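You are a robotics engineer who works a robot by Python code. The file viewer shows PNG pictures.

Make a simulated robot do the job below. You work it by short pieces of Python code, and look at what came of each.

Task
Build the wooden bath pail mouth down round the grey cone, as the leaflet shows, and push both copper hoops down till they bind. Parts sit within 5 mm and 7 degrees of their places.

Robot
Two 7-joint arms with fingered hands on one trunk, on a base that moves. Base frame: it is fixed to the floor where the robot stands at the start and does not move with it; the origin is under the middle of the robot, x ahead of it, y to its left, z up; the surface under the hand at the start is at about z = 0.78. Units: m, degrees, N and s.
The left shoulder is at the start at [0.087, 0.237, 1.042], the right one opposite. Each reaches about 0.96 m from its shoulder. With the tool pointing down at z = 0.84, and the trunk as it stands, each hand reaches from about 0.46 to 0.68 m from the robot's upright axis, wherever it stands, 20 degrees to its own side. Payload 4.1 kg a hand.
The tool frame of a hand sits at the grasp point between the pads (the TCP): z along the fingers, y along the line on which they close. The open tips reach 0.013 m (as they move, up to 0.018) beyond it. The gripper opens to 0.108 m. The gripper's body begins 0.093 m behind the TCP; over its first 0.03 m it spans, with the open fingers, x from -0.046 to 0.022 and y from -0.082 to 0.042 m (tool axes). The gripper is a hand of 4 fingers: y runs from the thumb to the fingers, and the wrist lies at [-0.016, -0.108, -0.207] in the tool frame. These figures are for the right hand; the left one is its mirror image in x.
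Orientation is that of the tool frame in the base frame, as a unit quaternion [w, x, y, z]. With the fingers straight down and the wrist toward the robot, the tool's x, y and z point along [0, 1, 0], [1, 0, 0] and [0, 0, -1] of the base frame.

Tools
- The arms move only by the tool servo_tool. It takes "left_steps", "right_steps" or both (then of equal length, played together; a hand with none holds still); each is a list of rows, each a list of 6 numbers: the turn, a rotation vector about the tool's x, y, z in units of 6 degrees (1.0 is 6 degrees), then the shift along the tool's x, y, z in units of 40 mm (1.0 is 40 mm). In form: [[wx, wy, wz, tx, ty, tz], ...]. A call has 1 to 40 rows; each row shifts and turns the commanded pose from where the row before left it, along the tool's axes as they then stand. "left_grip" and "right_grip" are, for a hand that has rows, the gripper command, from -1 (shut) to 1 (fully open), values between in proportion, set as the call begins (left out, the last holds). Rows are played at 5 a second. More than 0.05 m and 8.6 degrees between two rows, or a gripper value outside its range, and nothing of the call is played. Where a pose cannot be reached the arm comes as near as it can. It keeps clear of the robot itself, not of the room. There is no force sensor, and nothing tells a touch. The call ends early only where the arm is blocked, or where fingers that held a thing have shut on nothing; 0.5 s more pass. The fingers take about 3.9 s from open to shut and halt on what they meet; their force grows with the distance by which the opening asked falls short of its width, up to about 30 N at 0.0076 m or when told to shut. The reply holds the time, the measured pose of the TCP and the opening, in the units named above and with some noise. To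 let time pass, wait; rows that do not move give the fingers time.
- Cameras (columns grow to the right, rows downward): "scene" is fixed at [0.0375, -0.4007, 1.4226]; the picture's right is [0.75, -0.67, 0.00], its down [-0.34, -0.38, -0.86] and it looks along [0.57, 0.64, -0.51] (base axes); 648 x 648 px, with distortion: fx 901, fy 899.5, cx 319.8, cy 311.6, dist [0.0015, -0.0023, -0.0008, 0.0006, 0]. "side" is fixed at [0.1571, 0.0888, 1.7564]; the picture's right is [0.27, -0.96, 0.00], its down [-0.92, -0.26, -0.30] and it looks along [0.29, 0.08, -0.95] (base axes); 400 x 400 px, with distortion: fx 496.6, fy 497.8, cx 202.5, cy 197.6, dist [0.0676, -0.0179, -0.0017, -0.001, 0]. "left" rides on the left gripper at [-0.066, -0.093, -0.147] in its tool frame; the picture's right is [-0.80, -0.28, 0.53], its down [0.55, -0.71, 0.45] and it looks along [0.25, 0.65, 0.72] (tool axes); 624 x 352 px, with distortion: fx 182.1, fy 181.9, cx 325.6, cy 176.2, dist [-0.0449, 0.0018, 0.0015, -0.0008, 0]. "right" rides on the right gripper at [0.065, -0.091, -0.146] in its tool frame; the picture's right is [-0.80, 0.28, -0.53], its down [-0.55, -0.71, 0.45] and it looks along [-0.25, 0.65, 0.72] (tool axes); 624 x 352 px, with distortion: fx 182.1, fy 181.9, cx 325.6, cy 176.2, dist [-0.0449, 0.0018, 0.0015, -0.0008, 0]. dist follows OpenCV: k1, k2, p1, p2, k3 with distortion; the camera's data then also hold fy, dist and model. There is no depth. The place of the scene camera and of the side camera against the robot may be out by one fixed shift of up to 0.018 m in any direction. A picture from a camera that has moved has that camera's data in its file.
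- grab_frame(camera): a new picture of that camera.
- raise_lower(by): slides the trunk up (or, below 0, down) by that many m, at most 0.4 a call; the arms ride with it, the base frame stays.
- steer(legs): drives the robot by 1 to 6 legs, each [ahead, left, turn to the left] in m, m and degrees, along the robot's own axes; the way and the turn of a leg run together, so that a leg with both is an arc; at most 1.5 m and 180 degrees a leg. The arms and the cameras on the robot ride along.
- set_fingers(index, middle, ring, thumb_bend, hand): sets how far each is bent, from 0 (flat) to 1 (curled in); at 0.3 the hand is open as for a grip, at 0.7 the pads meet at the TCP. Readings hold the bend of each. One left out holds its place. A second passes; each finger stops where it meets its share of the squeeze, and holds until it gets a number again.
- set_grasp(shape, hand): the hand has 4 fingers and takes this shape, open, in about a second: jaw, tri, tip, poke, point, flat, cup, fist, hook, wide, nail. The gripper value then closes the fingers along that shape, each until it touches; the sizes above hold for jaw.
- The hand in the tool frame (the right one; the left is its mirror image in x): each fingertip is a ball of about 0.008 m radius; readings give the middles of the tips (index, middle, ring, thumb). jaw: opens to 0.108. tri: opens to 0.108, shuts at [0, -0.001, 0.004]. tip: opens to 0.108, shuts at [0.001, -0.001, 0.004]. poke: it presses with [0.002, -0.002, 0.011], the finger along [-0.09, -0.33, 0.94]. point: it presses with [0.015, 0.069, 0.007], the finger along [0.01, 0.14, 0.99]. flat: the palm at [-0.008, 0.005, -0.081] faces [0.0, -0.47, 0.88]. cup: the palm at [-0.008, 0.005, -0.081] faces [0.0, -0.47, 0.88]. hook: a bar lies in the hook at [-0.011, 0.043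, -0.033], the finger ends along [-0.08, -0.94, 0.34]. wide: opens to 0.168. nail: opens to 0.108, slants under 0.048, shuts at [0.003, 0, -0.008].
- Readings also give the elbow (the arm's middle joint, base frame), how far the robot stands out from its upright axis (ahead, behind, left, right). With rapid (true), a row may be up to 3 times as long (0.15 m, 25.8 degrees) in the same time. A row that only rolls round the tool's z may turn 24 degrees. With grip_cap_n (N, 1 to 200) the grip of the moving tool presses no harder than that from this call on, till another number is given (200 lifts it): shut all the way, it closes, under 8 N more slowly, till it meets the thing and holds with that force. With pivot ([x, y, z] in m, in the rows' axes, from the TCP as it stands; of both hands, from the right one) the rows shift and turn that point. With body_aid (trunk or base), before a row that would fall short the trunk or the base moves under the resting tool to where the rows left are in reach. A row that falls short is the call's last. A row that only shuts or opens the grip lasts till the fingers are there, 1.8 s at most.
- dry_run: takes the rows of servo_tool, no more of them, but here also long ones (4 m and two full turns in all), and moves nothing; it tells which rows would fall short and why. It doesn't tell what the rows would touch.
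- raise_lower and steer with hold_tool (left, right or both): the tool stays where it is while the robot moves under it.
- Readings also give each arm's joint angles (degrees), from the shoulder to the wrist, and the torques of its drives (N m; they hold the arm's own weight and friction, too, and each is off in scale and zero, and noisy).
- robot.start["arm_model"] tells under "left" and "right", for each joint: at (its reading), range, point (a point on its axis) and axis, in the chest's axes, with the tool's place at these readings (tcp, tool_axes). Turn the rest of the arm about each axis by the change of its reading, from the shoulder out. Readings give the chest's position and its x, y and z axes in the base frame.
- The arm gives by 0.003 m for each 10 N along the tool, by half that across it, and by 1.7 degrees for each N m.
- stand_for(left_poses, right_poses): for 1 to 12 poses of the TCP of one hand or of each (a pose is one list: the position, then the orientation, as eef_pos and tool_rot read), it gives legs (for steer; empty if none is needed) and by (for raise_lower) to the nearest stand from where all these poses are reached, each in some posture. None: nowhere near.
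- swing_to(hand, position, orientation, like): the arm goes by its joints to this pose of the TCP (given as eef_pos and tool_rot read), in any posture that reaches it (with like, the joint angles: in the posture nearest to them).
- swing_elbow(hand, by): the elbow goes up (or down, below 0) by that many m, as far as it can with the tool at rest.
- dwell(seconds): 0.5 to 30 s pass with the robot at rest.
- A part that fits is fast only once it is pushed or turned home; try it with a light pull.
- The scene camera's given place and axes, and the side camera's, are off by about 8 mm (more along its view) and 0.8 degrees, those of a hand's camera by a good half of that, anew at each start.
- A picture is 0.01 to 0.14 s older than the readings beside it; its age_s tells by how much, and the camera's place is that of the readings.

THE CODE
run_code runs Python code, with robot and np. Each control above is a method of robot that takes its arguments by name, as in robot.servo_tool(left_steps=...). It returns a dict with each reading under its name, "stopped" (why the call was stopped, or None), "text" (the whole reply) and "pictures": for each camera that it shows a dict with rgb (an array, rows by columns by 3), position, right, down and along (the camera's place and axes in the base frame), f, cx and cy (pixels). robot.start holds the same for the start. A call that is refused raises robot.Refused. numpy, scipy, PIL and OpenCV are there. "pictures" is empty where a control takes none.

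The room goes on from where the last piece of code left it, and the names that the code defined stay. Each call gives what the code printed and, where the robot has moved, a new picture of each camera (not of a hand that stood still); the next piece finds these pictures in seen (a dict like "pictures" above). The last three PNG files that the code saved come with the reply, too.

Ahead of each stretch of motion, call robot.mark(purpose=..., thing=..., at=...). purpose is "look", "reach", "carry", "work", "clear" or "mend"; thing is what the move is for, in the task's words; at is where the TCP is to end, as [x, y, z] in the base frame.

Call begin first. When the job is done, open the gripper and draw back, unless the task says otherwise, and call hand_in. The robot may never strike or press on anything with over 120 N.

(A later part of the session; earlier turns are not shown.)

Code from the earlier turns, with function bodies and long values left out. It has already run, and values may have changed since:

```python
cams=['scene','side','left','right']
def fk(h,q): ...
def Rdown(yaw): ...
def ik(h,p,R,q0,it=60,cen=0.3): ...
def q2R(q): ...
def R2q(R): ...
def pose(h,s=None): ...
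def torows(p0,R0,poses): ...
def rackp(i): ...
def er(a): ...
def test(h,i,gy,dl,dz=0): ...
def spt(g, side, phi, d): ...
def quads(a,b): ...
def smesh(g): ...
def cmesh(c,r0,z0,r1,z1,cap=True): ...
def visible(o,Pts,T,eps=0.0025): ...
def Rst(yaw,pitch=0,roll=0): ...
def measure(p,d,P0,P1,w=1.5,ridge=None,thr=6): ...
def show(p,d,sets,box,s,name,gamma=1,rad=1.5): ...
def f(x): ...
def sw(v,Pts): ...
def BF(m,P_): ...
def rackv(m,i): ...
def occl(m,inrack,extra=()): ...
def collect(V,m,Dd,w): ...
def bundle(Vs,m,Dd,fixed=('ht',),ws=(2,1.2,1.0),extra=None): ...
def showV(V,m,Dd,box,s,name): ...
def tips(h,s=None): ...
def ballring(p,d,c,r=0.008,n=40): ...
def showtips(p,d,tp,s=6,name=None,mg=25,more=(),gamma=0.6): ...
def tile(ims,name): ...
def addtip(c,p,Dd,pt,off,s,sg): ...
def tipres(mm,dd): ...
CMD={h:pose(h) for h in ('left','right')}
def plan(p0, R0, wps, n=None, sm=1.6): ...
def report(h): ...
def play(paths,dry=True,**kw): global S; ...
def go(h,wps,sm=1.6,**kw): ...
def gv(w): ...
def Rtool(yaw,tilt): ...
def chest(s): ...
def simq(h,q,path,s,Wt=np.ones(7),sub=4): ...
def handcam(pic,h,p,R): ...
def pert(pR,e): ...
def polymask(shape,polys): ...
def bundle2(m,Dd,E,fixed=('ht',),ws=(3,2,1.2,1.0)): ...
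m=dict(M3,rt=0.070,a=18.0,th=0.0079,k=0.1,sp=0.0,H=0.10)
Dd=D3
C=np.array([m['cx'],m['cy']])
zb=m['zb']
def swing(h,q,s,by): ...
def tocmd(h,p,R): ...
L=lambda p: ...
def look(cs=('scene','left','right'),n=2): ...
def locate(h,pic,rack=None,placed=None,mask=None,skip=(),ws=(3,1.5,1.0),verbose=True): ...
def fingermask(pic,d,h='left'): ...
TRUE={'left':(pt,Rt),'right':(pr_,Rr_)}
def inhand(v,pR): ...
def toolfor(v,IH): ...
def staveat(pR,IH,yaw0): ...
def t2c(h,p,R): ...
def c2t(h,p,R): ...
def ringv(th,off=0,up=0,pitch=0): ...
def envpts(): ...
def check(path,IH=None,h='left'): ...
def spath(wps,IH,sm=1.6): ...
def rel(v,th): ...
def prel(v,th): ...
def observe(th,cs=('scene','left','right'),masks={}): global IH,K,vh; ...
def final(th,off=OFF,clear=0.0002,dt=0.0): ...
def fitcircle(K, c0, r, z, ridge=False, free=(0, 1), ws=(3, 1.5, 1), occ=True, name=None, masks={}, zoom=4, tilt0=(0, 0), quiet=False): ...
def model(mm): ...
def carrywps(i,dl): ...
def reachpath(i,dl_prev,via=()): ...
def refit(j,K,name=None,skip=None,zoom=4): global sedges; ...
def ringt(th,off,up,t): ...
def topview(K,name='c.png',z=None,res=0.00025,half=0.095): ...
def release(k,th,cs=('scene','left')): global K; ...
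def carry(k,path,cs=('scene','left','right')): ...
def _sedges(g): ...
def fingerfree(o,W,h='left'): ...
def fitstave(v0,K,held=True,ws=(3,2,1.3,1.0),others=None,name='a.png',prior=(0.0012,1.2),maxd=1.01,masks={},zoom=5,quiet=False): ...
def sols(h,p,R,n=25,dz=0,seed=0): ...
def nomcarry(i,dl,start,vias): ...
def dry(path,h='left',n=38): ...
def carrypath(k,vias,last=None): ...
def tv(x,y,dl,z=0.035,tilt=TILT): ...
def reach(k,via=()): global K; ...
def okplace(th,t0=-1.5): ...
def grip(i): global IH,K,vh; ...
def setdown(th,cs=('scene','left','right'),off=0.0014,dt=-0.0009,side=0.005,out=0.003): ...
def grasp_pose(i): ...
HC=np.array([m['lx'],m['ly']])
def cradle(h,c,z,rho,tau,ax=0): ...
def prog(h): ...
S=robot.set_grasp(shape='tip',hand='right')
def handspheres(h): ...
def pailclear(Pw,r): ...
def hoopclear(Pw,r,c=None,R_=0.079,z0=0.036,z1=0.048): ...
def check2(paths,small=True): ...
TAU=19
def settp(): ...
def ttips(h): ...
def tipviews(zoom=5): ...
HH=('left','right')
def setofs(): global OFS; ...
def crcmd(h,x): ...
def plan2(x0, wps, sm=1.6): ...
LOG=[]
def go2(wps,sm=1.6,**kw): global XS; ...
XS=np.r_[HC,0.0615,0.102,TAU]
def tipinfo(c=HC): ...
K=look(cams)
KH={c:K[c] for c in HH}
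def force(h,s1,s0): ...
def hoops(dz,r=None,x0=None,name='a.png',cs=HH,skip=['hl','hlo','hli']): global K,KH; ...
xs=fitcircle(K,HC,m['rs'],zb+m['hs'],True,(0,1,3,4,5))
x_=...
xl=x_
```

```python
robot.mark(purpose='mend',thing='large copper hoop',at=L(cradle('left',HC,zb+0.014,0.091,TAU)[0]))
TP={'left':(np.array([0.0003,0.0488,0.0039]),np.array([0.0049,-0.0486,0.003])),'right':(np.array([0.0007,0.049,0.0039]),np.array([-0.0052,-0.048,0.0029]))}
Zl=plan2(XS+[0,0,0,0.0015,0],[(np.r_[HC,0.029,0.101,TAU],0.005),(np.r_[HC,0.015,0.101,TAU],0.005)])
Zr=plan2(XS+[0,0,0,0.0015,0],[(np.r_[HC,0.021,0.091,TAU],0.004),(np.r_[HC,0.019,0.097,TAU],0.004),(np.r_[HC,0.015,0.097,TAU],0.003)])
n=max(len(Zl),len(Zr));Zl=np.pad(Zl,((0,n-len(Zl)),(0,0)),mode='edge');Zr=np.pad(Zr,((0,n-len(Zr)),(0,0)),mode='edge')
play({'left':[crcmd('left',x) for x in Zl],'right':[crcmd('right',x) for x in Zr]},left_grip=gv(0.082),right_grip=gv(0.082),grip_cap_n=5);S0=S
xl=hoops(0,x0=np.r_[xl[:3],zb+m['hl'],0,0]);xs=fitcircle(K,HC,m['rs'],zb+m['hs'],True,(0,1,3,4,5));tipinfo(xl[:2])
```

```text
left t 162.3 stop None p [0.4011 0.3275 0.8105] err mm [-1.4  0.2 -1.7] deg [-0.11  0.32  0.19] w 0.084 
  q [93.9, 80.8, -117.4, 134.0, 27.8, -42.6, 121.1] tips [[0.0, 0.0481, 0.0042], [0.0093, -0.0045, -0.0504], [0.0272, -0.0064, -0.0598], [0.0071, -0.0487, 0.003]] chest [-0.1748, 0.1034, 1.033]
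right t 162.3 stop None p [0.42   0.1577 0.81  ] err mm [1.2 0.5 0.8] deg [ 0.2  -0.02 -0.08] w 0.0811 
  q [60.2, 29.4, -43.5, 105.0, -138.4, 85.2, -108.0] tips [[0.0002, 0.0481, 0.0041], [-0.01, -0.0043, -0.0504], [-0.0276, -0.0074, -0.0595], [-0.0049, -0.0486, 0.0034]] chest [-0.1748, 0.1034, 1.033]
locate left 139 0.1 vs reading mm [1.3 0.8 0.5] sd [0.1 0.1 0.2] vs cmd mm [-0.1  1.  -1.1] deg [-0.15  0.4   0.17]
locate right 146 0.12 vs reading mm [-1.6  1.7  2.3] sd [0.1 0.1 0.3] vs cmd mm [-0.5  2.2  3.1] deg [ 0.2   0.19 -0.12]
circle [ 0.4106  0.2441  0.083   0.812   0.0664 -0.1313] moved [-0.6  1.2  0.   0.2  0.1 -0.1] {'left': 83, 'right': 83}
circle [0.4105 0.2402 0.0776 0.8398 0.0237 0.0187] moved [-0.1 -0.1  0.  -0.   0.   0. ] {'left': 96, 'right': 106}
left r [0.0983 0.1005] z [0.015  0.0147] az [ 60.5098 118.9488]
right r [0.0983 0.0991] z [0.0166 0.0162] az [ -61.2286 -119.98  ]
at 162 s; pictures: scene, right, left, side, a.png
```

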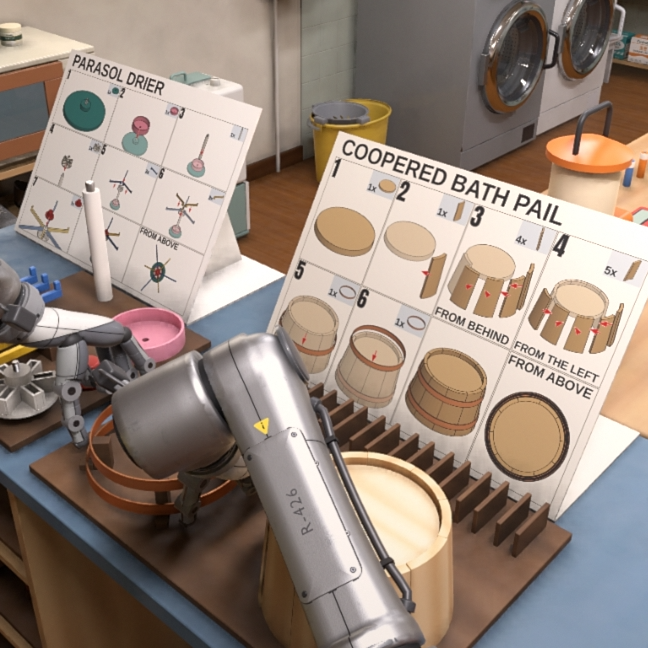

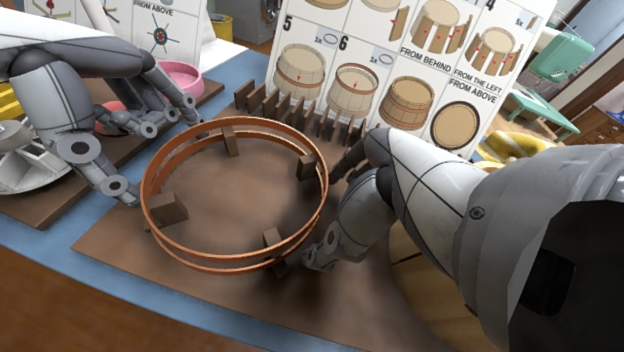

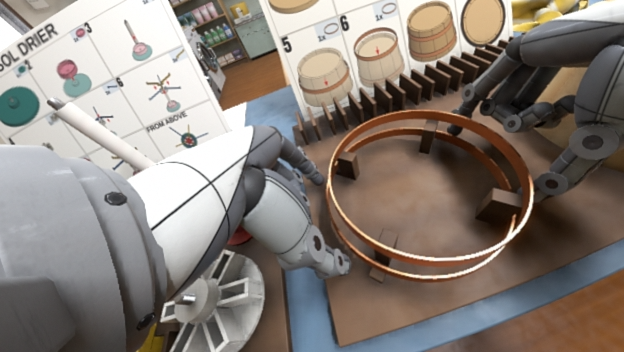

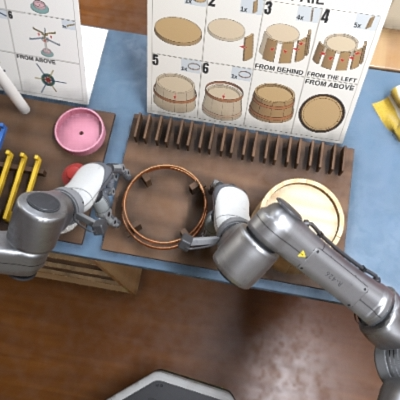

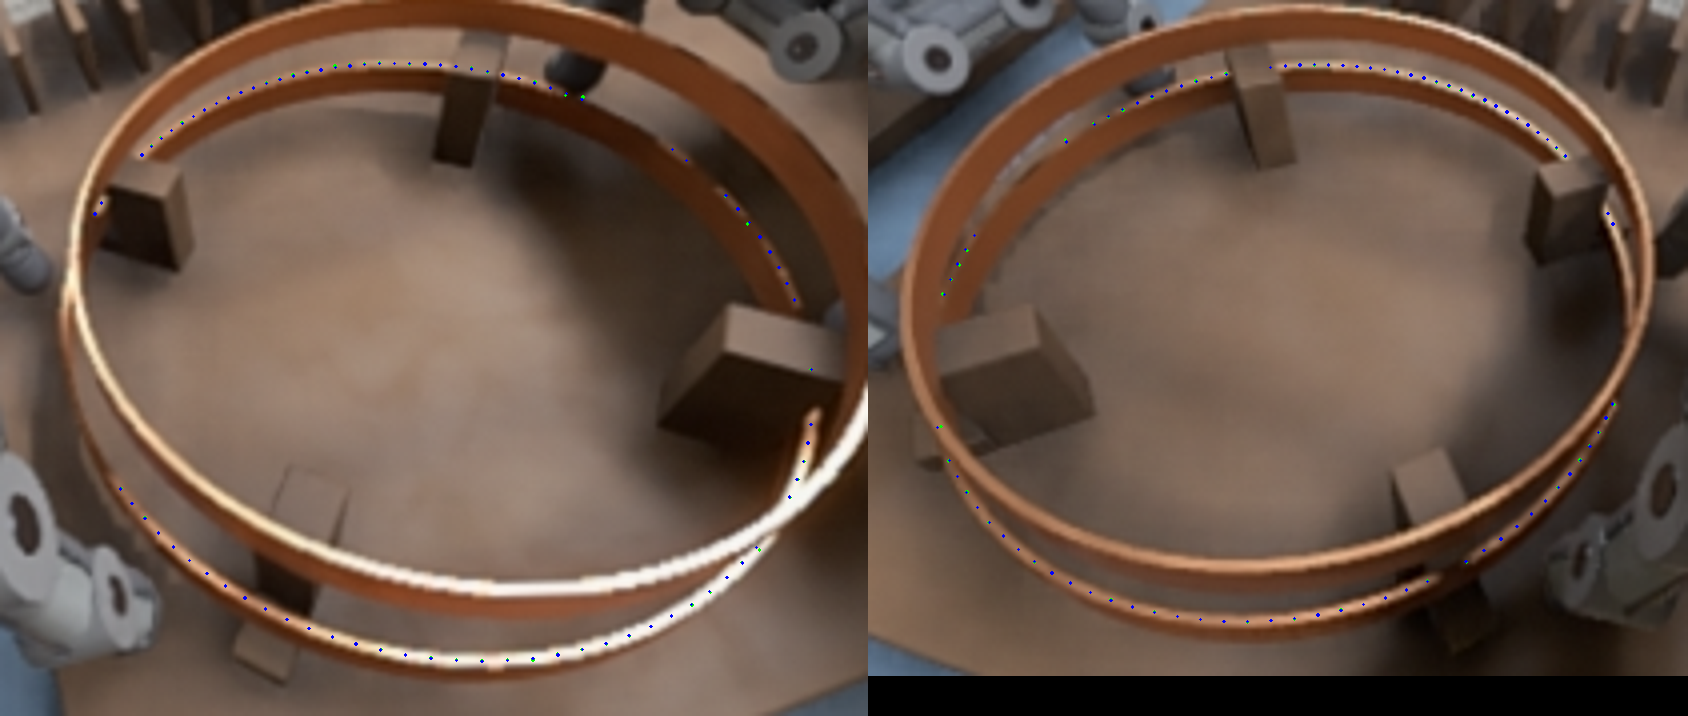

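```python
settp();TP['left']=(TP['left'][0],np.array([0.006,-0.0487,0.003]));setofs();XS=np.r_[xl[:2],0.015,0.099,TAU]
go2([(np.r_[HC+[0,0.003],0.0138,0.095,TAU],0.003),(np.r_[HC,0.0138,0.0842,TAU],0.002)])
S=robot.dwell(seconds=1.0);[report(h) for h in HH];print([force(h,S,S0) for h in HH])
xl=hoops(0,x0=np.r_[HC,xl[2:]]);tipinfo(xl[:2])
```

```text
left t 164.6 stop None p [0.4027 0.3111 0.8088] err mm [-1.7  4.9 -2.2] deg [0.31 0.05 0.26] w 0.0855 
  q [94.3, 77.9, -117.4, 134.4, 27.1, -45.7, 124.3] tips [[0.0028, 0.0481, 0.0041], [0.009, -0.0049, -0.0569], [0.0267, -0.0076, -0.0646], [0.0062, -0.05, 0.0025]] chest [-0.1749, 0.1033, 1.0341]
right t 164.6 stop None p [0.4197 0.1669 0.8082] err mm [ 1.5 -3.7  0.9] deg [-0.13  0.02 -0.11] w 0.086 
  q [60.5, 27.7, -43.6, 103.6, -139.2, 86.1, -108.6] tips [[-0.0023, 0.0507, 0.0047], [-0.0085, -0.0033, -0.0548], [-0.0264, -0.0075, -0.0622], [-0.0055, -0.0524, 0.0017]] chest [-0.1749, 0.1033, 1.0341]
torques [18.63, -3.6, 10.21, 5.11, -1.96, 2.71, 0.64] [23.13, -3.26, 7.75, 4.65, 1.31, -2.86, 0.82]
left t 165.6 stop None p [0.4031 0.3112 0.8087] err mm [-1.3  5.  -2.3] deg [ 0.32 -0.11  0.29] w 0.0812 
  q [94.3, 77.9, -117.3, 134.4, 27.0, -45.8, 124.4] tips [[0.0029, 0.0468, 0.0037], [0.0093, -0.0035, -0.0583], [0.0277, -0.006, -0.0656], [0.0062, -0.05, 0.0025]] chest [-0.1748, 0.1033, 1.0341]
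right t 165.6 stop None p [0.4197 0.167  0.8082] err mm [ 1.5 -3.6  0.9] deg [-0.21  0.08  0.06] w 0.086 
  q [60.5, 27.6, -43.6, 103.6, -139.2, 86.1, -108.6] tips [[-0.0023, 0.0507, 0.0047], [-0.0086, -0.0032, -0.0612], [-0.0272, -0.0057, -0.0687], [-0.0055, -0.0524, 0.0017]] chest [-0.1748, 0.1033, 1.0341]
[array([  1.4, -13.1,  -0.4]), array([-0.4, 12.2, -1.6])]
locate left 124 0.11 vs reading mm [0.7 0.6 1.5] sd [0.1 0.1 0.2] vs cmd mm [-0.6  5.5 -0.7] deg [0.3  0.03 0.27]
locate right 121 0.12 vs reading mm [-0.9  1.5  1.8] sd [0.2 0.2 0.3] vs cmd mm [ 0.6 -2.   2.8] deg [-0.29  0.22  0.09]
circle [ 0.4125  0.2398  0.083   0.8118 -0.0026 -0.2592] moved [ 1.9 -0.5  0.  -0.3 -0.1 -0.1] {'left': 64, 'right': 80}
left r [0.0893 0.0905] z [0.0141 0.0143] az [ 59.6218 124.8006]
right r [0.0897 0.091 ] z [0.0126 0.0156] az [ -56.3443 -125.962 ]
at 166 s; pictures: scene, right, left, side, a.png
```

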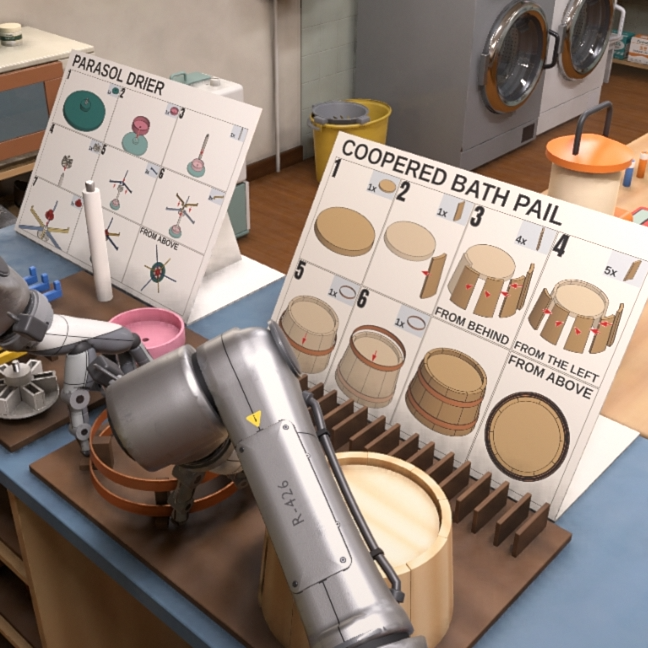

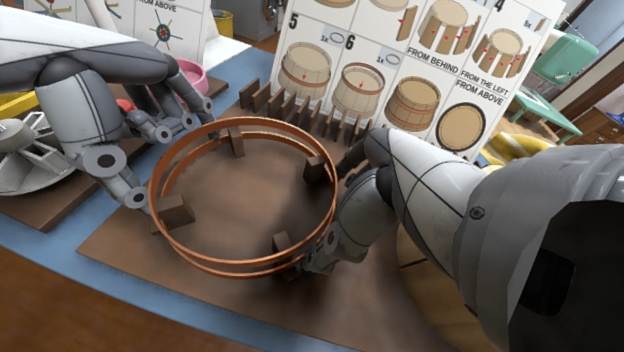

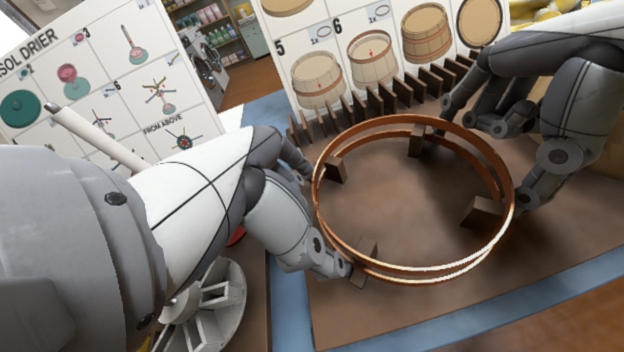

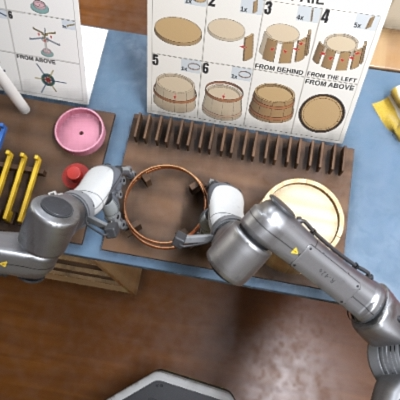

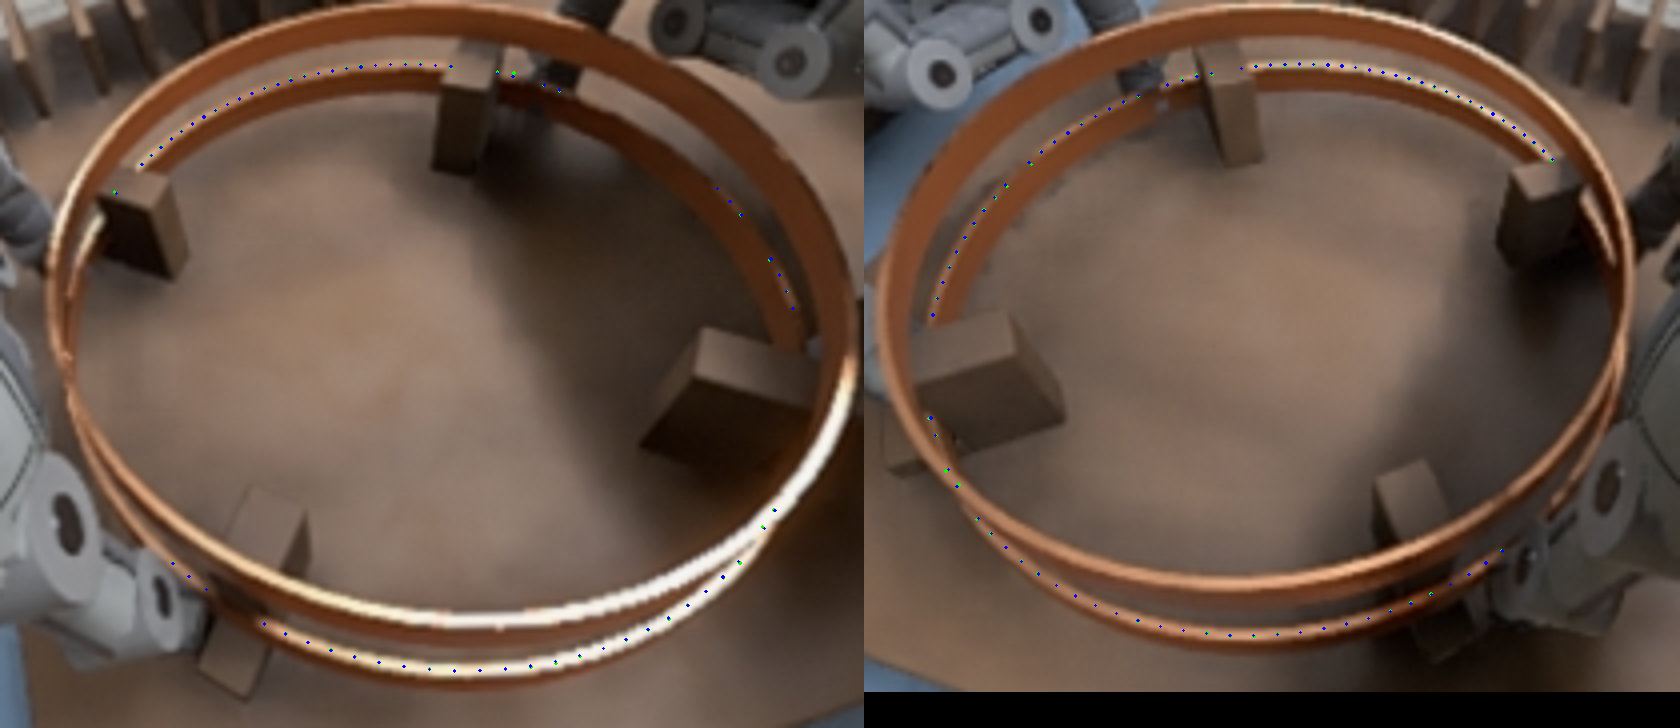

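```python
robot.mark(purpose='carry',thing='large copper hoop',at=L(cradle('left',C,zb+0.022,0.091,TAU)[0]))
x1=XS.copy();x1[:2]+=xs[:2]-xl[:2];x1[2]+=0.012
go2([(x1,0.004)]);print([force(h,S,S0) for h in HH])
xl=hoops(0.012,x0=np.r_[xs[:2],xl[2:]]);xs=fitcircle(K,HC,m['rs'],zb+m['hs'],True,(0,1,3,4,5));print((xl-xs)[[0,1,3]]*1e3);tipinfo(xl[:2])
```

```text
left t 167.1 stop None p [0.4015 0.3107 0.8194] err mm [-0.9  4.  -3.6] deg [0.22 0.12 0.25] w 0.0833 
  q [95.9, 78.6, -117.2, 135.3, 29.2, -46.0, 123.2] tips [[0.0023, 0.0473, 0.0046], [0.0099, -0.0046, -0.0564], [0.0268, -0.0068, -0.0646], [0.0062, -0.05, 0.0025]] chest [-0.1736, 0.1028, 1.0345]
right t 167.1 stop None p [0.4169 0.1668 0.8201] err mm [ 0.6 -4.2  0.8] deg [-0.31  0.17 -0.01] w 0.0861 
  q [61.6, 27.9, -43.1, 104.1, -138.3, 87.3, -108.1] tips [[-0.0023, 0.0507, 0.0047], [-0.0086, -0.0032, -0.0612], [-0.0272, -0.0057, -0.0687], [-0.0065, -0.0526, 0.003]] chest [-0.1736, 0.1028, 1.0345]
torques [18.54, -3.3, 10.53, 5.52, -1.97, 2.69, 0.57] [24.12, -3.71, 8.94, 5.11, 1.23, -3.16, 0.99]
[array([  2.2, -13.2,  -0.7]), array([-0.8, 12.6,  0.7])]
locate left 117 0.18 vs reading mm [0.6 0.4 1.5] sd [0.1 0.2 0.3] vs cmd mm [-0.3  4.4 -2. ] deg [0.14 0.23 0.26]
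locate right 123 0.16 vs reading mm [0.  1.3 1.9] sd [0.1 0.2 0.3] vs cmd mm [ 0.7 -2.9  2.7] deg [-0.37  0.34 -0.16]
circle [ 0.4111  0.2393  0.083   0.8227 -0.2786 -0.2571] moved [ 0.6 -1.   0.  -1.1 -0.3  0. ] {'left': 44, 'right': 52}
circle [ 0.4105  0.2402  0.0776  0.8397  0.0095 -0.1401] moved [-0.1 -0.1  0.  -0.1  0.  -0.1] {'left': 76, 'right': 94}
[  0.6417  -0.9517 -17.0299]
left r [0.0886 0.0906] z [0.024  0.0252] az [ 59.2022 125.0373]
right r [0.0895 0.0916] z [0.0245 0.0262] az [ -56.7057 -126.3217]
at 167 s; pictures: scene, right, left, side, a.png
```

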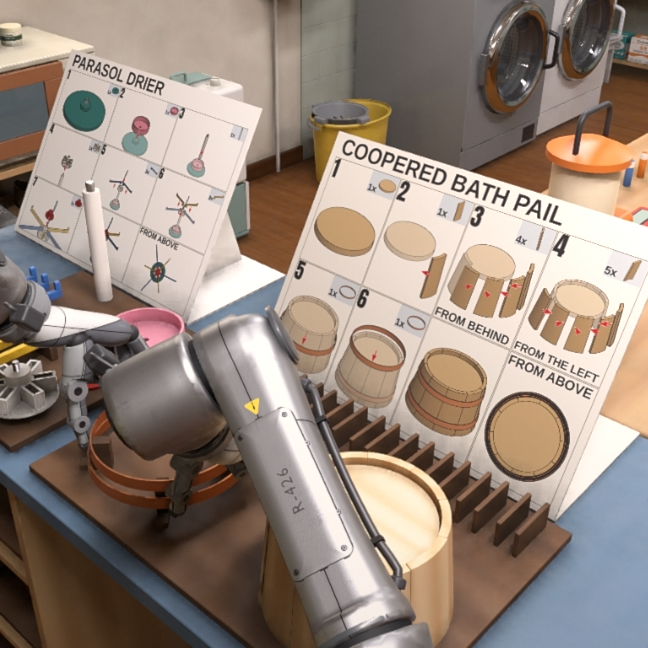

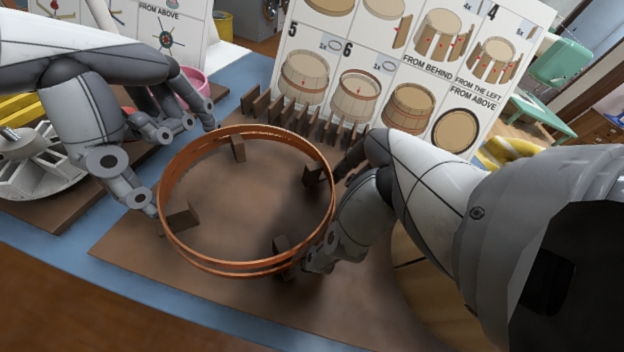

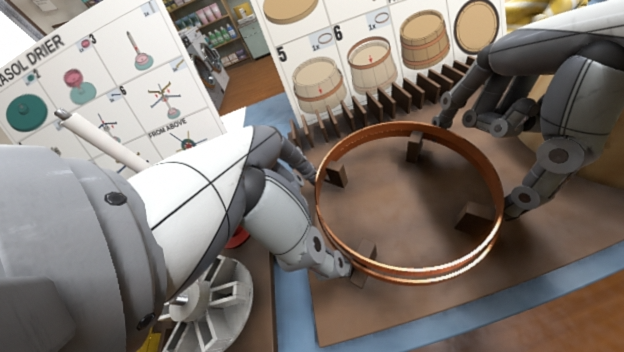

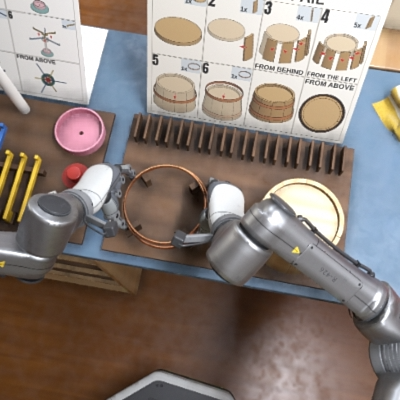

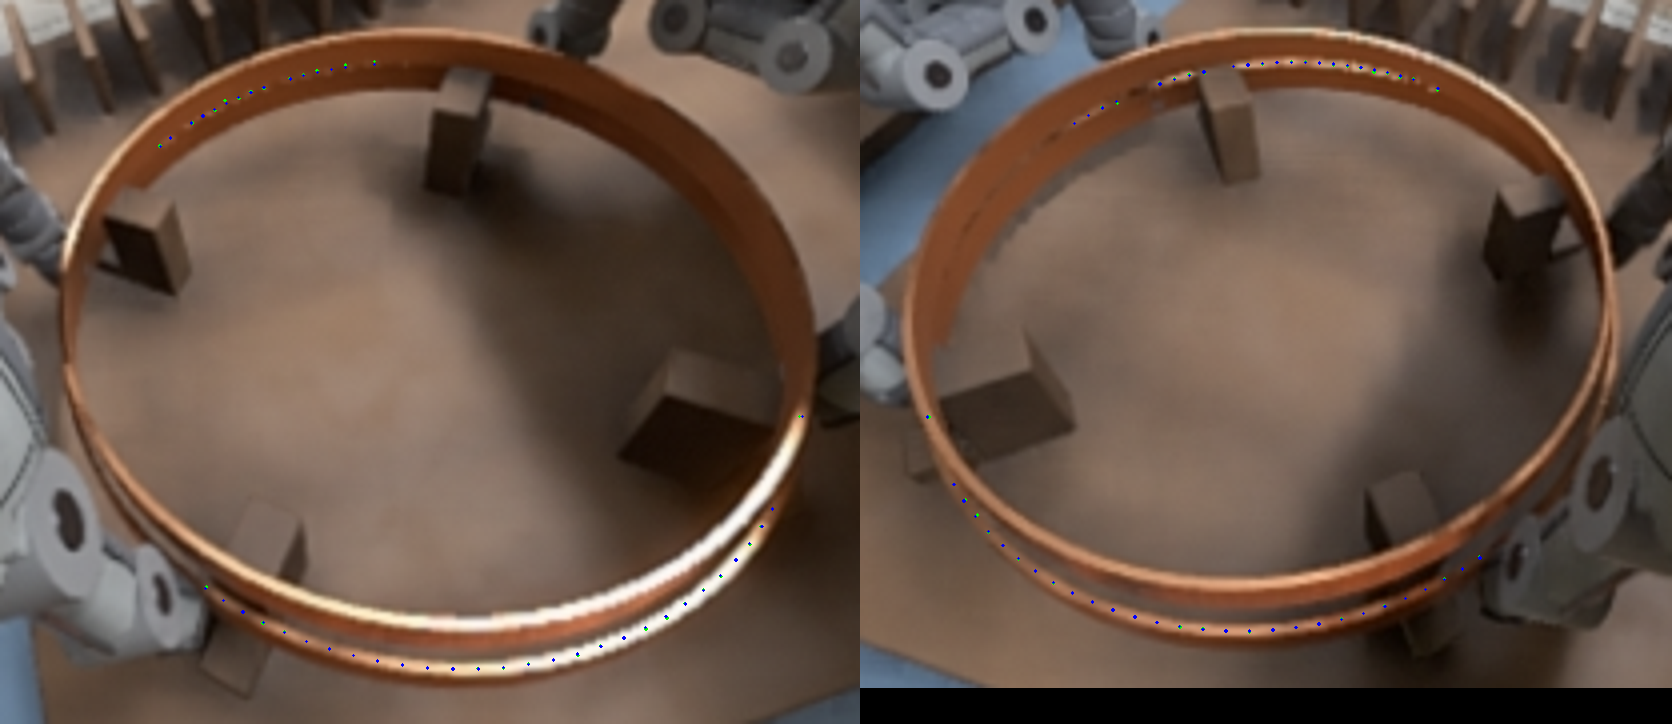

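```python
x1=XS.copy();x1[:2]+=0.9*(xs[:2]-xl[:2]);x1[2]+=0.002;x2=x1+[0,0,0.018,0,0];x3=x1+[0,0,0.038,0,0]
go2([(x1,0.003),(x2,0.005),(x3,0.009)]);print([force(h,S,S0) for h in HH])
xl=hoops(0.04,x0=np.r_[xs[:2],xl[2:]]);xs=fitcircle(K,HC,m['rs'],zb+m['hs'],True,(0,1,3,4,5));print((xl-xs)[[0,1,3]]*1e3);tipinfo(xl[:2])
```

```text
left t 169.4 stop None p [0.4008 0.3122 0.8591] err mm [-1.1  4.7 -3.9] deg [0.22 0.12 0.25] w 0.0807 
  q [102.8, 80.9, -118.1, 136.9, 37.2, -45.8, 119.0] tips [[0.0023, 0.0473, 0.0046], [0.0086, -0.0031, -0.0582], [0.0279, -0.0059, -0.0665], [0.0066, -0.0503, 0.0021]] chest [-0.1736, 0.103, 1.035]
right t 169.4 stop None p [0.4183 0.1682 0.8609] err mm [ 2.6 -3.7  1.6] deg [-0.31  0.17 -0.01] w 0.0864 
  q [65.6, 28.1, -41.4, 103.8, -134.9, 90.2, -107.7] tips [[-0.0023, 0.0507, 0.0047], [-0.0086, -0.0032, -0.0612], [-0.0272, -0.0057, -0.0687], [-0.0065, -0.0526, 0.003]] chest [-0.1736, 0.103, 1.035]
torques [18.09, -4.62, 10.81, 4.6, -1.81, 2.78, 0.64] [24.34, -3.01, 8.89, 4.48, 1.38, -3.24, 1.01]
[array([  6.2, -15.3,  -3.8]), array([-1.3, 12.7,  0.7])]
locate left 116 0.1 vs reading mm [1.2 0.8 0.7] sd [0.2 0.2 0.3] vs cmd mm [ 0.1  5.5 -3.1] deg [0.16 0.18 0.27]
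locate right 127 0.1 vs reading mm [-1.3  1.7  1. ] sd [0.2 0.2 0.3] vs cmd mm [ 1.3 -2.   2.6] deg [-0.3   0.31 -0.16]
circle [ 0.4113  0.2411  0.083   0.862  -0.7023 -0.1999] moved [ 0.8  0.9  0.  -0.7 -0.4  0.1] {'left': 66, 'right': 83}
circle [ 0.4104  0.2402  0.0776  0.8397  0.1609 -0.181 ] moved [-0.1 -0.2  0.  -0.1  0.2 -0.2] {'left': 75, 'right': 93}
[ 0.8274  0.9649 22.2683]
left r [0.0885 0.0914] z [0.0629 0.0643] az [ 59.3589 125.131 ]
right r [0.0894 0.0917] z [0.0644 0.066 ] az [ -56.7356 -126.3516]
at 169 s; pictures: scene, right, left, side, a.png
```

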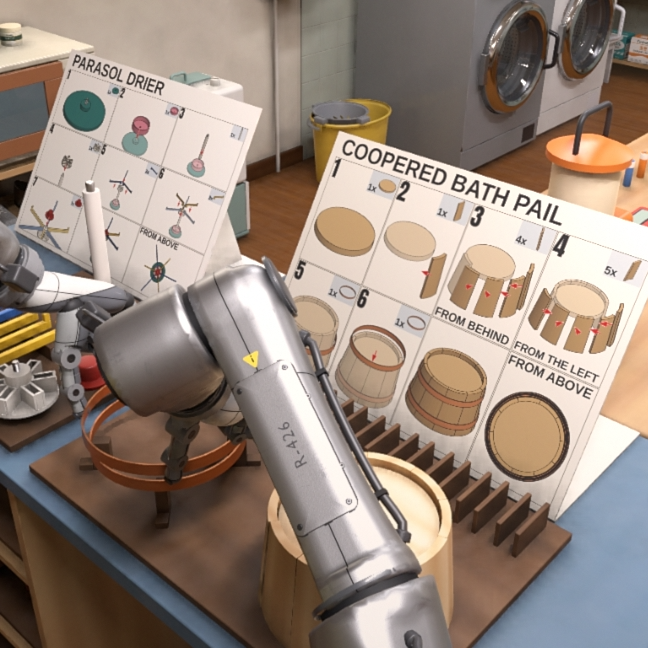

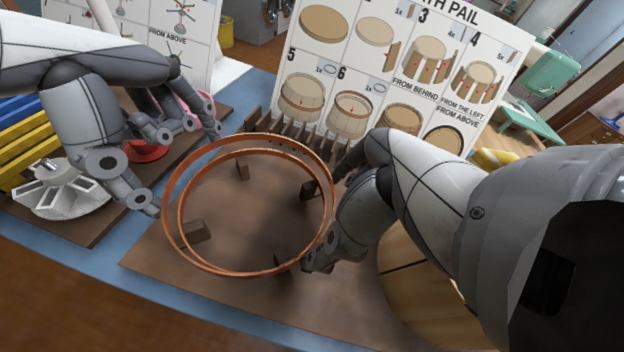

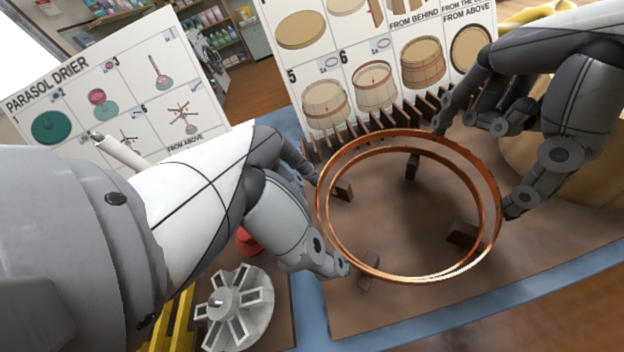

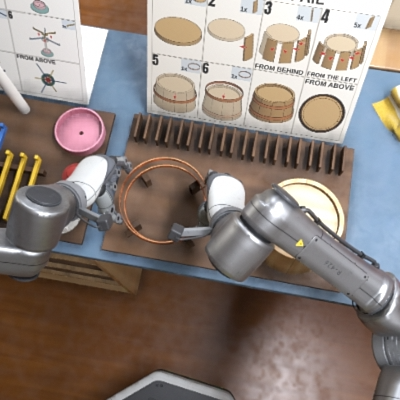

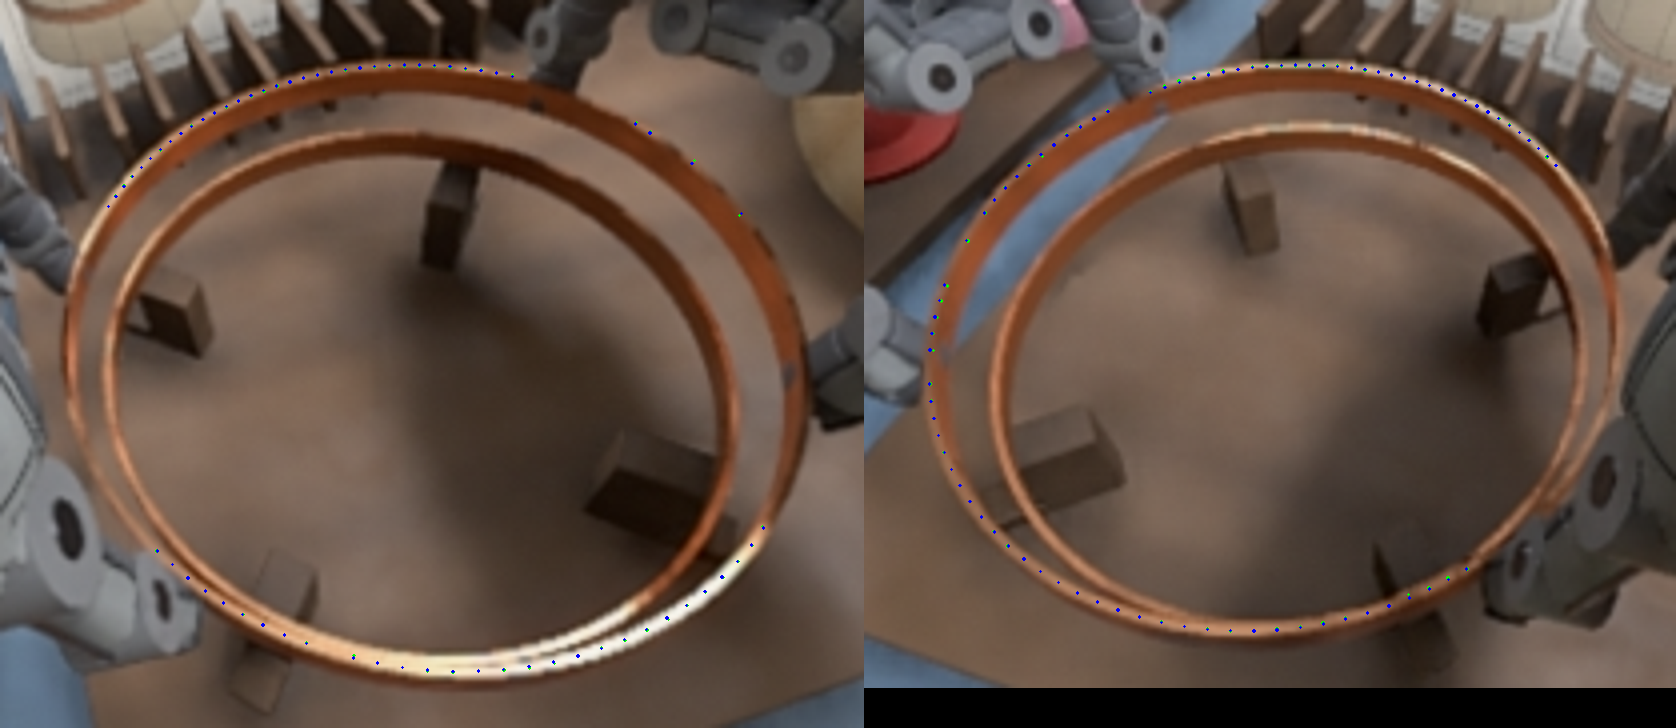

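```python
HO=XS[:2]-xl[:2];ZO=xl[3]-zb-XS[2];print(HO,ZO)
def st(c,z,rho=None,tau=None): return np.r_[np.array(c)+HO,z,XS[3] if rho is None else rho,XS[4] if tau is None else tau]
wps=[(st(HC+[0.002,-0.02],0.13),0.016),(st(C,0.13),0.022),(st(C,0.116),0.012)]
Z=plan2(XS,wps,2.5);check2({h:[crcmd(h,x) for x in Z] for h in HH},False)
go2(wps,2.5);print([force(h,S,S0) for h in HH])
xl=hoops(0,x0=np.r_[C,m['rl'],zb+0.116+ZO,xl[4:]],cs=('left','right','side'));print((xl[:2]-C)*1e3,xl[3]-zb);tipinfo(xl[:2])
```

```text
[-0.0032  0.0005] 0.004522644568308323
left 19 pail [245, 243, 240, 236, 231, 219, 201, 180, 159, 138, 118, 98, 78, 59, 41, 27, 18, 12, 10]
  board 0.058602181574886836 elbow [0.11 0.64 1.19] [ 103.   44. -118.  123.   38.  -58.  115.] [ 115.   80. -107.  137.   57.  -45.  135.] 3.0
right 19 pail [44, 46, 52, 52, 54, 52, 45, 41, 31, 22, 22, 22, 22, 22, 22, 20, 17, 13, 11]
  board 0.06082357091141588 elbow [ 0.27 -0.22  0.93] [  51.   28.  -42.  104. -135.   82. -132.] [  69.   56.  -23.  108. -113.   94. -108.] 3.0
hands apart 0.05480105901256302
left t 173.7 stop None p [0.4258 0.0544 0.91  ] err mm [-1.2  1.2 -3.2] deg [0.38 0.13 0.25] w 0.0807 
  q [114.3, 43.9, -107.1, 123.9, 56.0, -58.4, 135.4] tips [[0.0016, 0.0495, 0.0045], [0.0083, -0.0045, -0.0522], [0.0271, -0.0074, -0.0602], [0.0066, -0.0503, 0.0021]] chest [-0.1749, 0.1005, 1.0338]
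right t 173.7 stop None p [ 0.4424 -0.0885  0.9089] err mm [ 1.6 -6.1 -0.6] deg [-0.06  0.32 -0.39] w 0.0874 
  q [51.0, 56.6, -21.7, 105.8, -113.5, 83.2, -132.1] tips [[-0.0021, 0.0506, 0.0034], [-0.0086, -0.0032, -0.0612], [-0.0272, -0.0057, -0.0687], [-0.0065, -0.0526, 0.003]] chest [-0.1749, 0.1005, 1.0338]
torques [21.44, 1.04, 11.12, -1.75, -2.6, 1.94, 0.44] [20.94, 4.18, 7.87, 4.62, 2.44, -2.41, 0.76]
[array([  5.7, -11.5,   2.1]), array([-2.6,  9. ,  1.9])]
locate left 129 0.11 vs reading mm [0.3 0.1 1. ] sd [0.3 0.2 0.2] vs cmd mm [-0.9  1.3 -2.1] deg [0.5  0.14 0.27]
locate right 188 0.16 vs reading mm [-0.9  0.2  1.5] sd [0.3 0.2 0.3] vs cmd mm [ 0.7 -5.9  0.9] deg [-0.06  0.44 -0.41]
circle [ 0.4366 -0.0165  0.083   0.9098  0.3163 -1.204 ] moved [ 0.2 -3.4  0.  -2.3  1.  -1. ] {'left': 65, 'right': 56, 'side': 84}
[ 0.2184 -3.381 ] 0.1181767473328913
left r [0.088  0.0916] z [0.1145 0.1154] az [ 58.44   126.0257]
right r [0.0896 0.0924] z [0.1141 0.1146] az [ -57.5699 -126.7247]
at 174 s; pictures: scene, right, left, side
```

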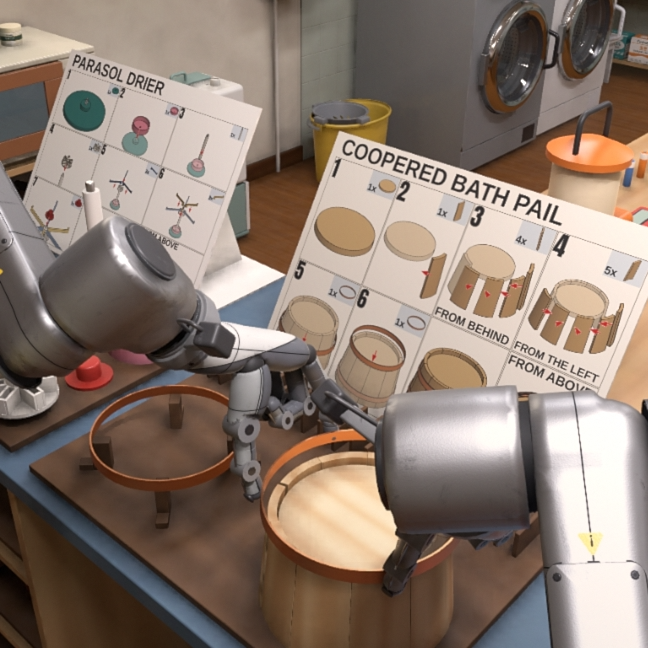

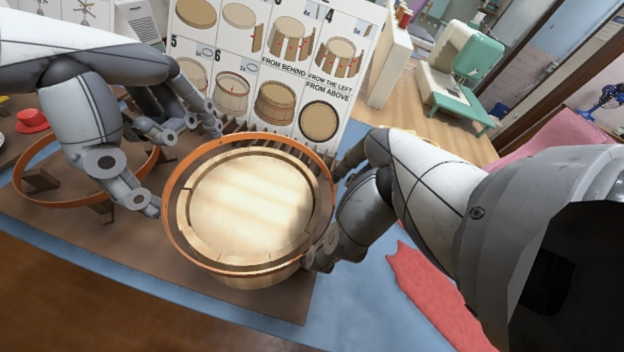

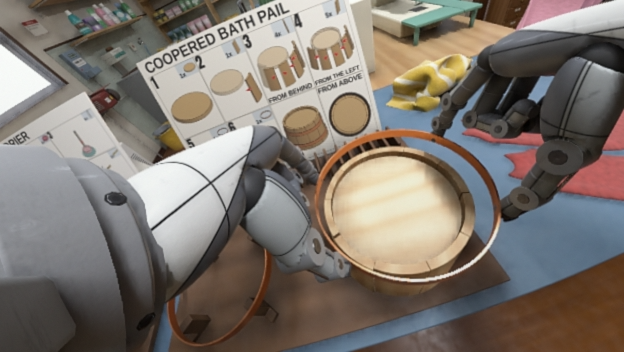

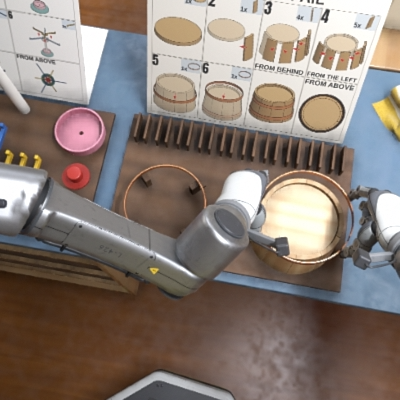

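```python
xl=hoops(0,cs=('left','right','scene','side'),name='c.png')
tipinfo(xl[:2])
for h in HH: print(h,force(h,S,S0))
HO=XS[:2]-xl[:2];print(HO)
Z=plan2(XS,[(st(C,0.112),0.003),(st(C,0.06,tau=22),0.008),(st(C,0.024,tau=24),0.005)])
check2({h:[crcmd(h,x) for x in Z] for h in HH},False)
from PIL import Image
Image.fromarray(K['scene']['rgb'].astype('uint8')).resize((1100,1100),Image.LANCZOS).save('a.png')
Image.fromarray(np.vstack([K['left']['rgb'],K['right']['rgb']]).astype('uint8')).resize((1248,1408),Image.LANCZOS).save('b.png')
```

```text
locate left 129 0.11 vs reading mm [0.3 0.1 1. ] sd [0.3 0.2 0.2] vs cmd mm [-0.9  1.3 -2.1] deg [0.49 0.13 0.27]
locate right 193 0.19 vs reading mm [-0.9  0.2  1.5] sd [0.3 0.2 0.3] vs cmd mm [ 0.7 -5.9  0.9] deg [-0.08  0.47 -0.41]
circle [ 0.4369 -0.0162  0.083   0.9093 -1.4651 -1.0214] moved [ 0.3  0.3  0.  -0.5 -1.8  0.2] {'left': 50, 'right': 80, 'scene': 53, 'side': 84}
left r [0.0876 0.0915] z [0.1145 0.1154] az [ 58.4991 126.285 ]
right r [0.0897 0.0928] z [0.1141 0.1146] az [ -57.8223 -126.7491]
left [  5.7 -11.5   2.1]
right [-2.6  9.   1.9]
[-0.0037  0.0035]
left 17 pail [8, 7, 4, 2, 1, 0, 0, 0, -1, -1, -2, -2, -3, -3, -4, -4, -5]
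  board 0.014755816445513159 elbow [0.27 0.44 1.15] [ 100.   43. -109.  123.   36.  -58.  135.] [ 114.   44. -107.  124.   56.  -57.  144.] 2.0
right 17 pail [11, 8, 4, 3, 2, 1, 0, 0, 0, -1, -1, -2, -2, -3, -3, -4, -4]
  board 0.014166784038280755 elbow [ 0.13 -0.41  0.89] [  40.   53.  -23.  105. -118.   72. -134.] [  51.   56.  -22.  106. -114.   83. -132.] 1.0
hands apart 0.05390246982154247
at 174 s; pictures: a.png, b.png
```

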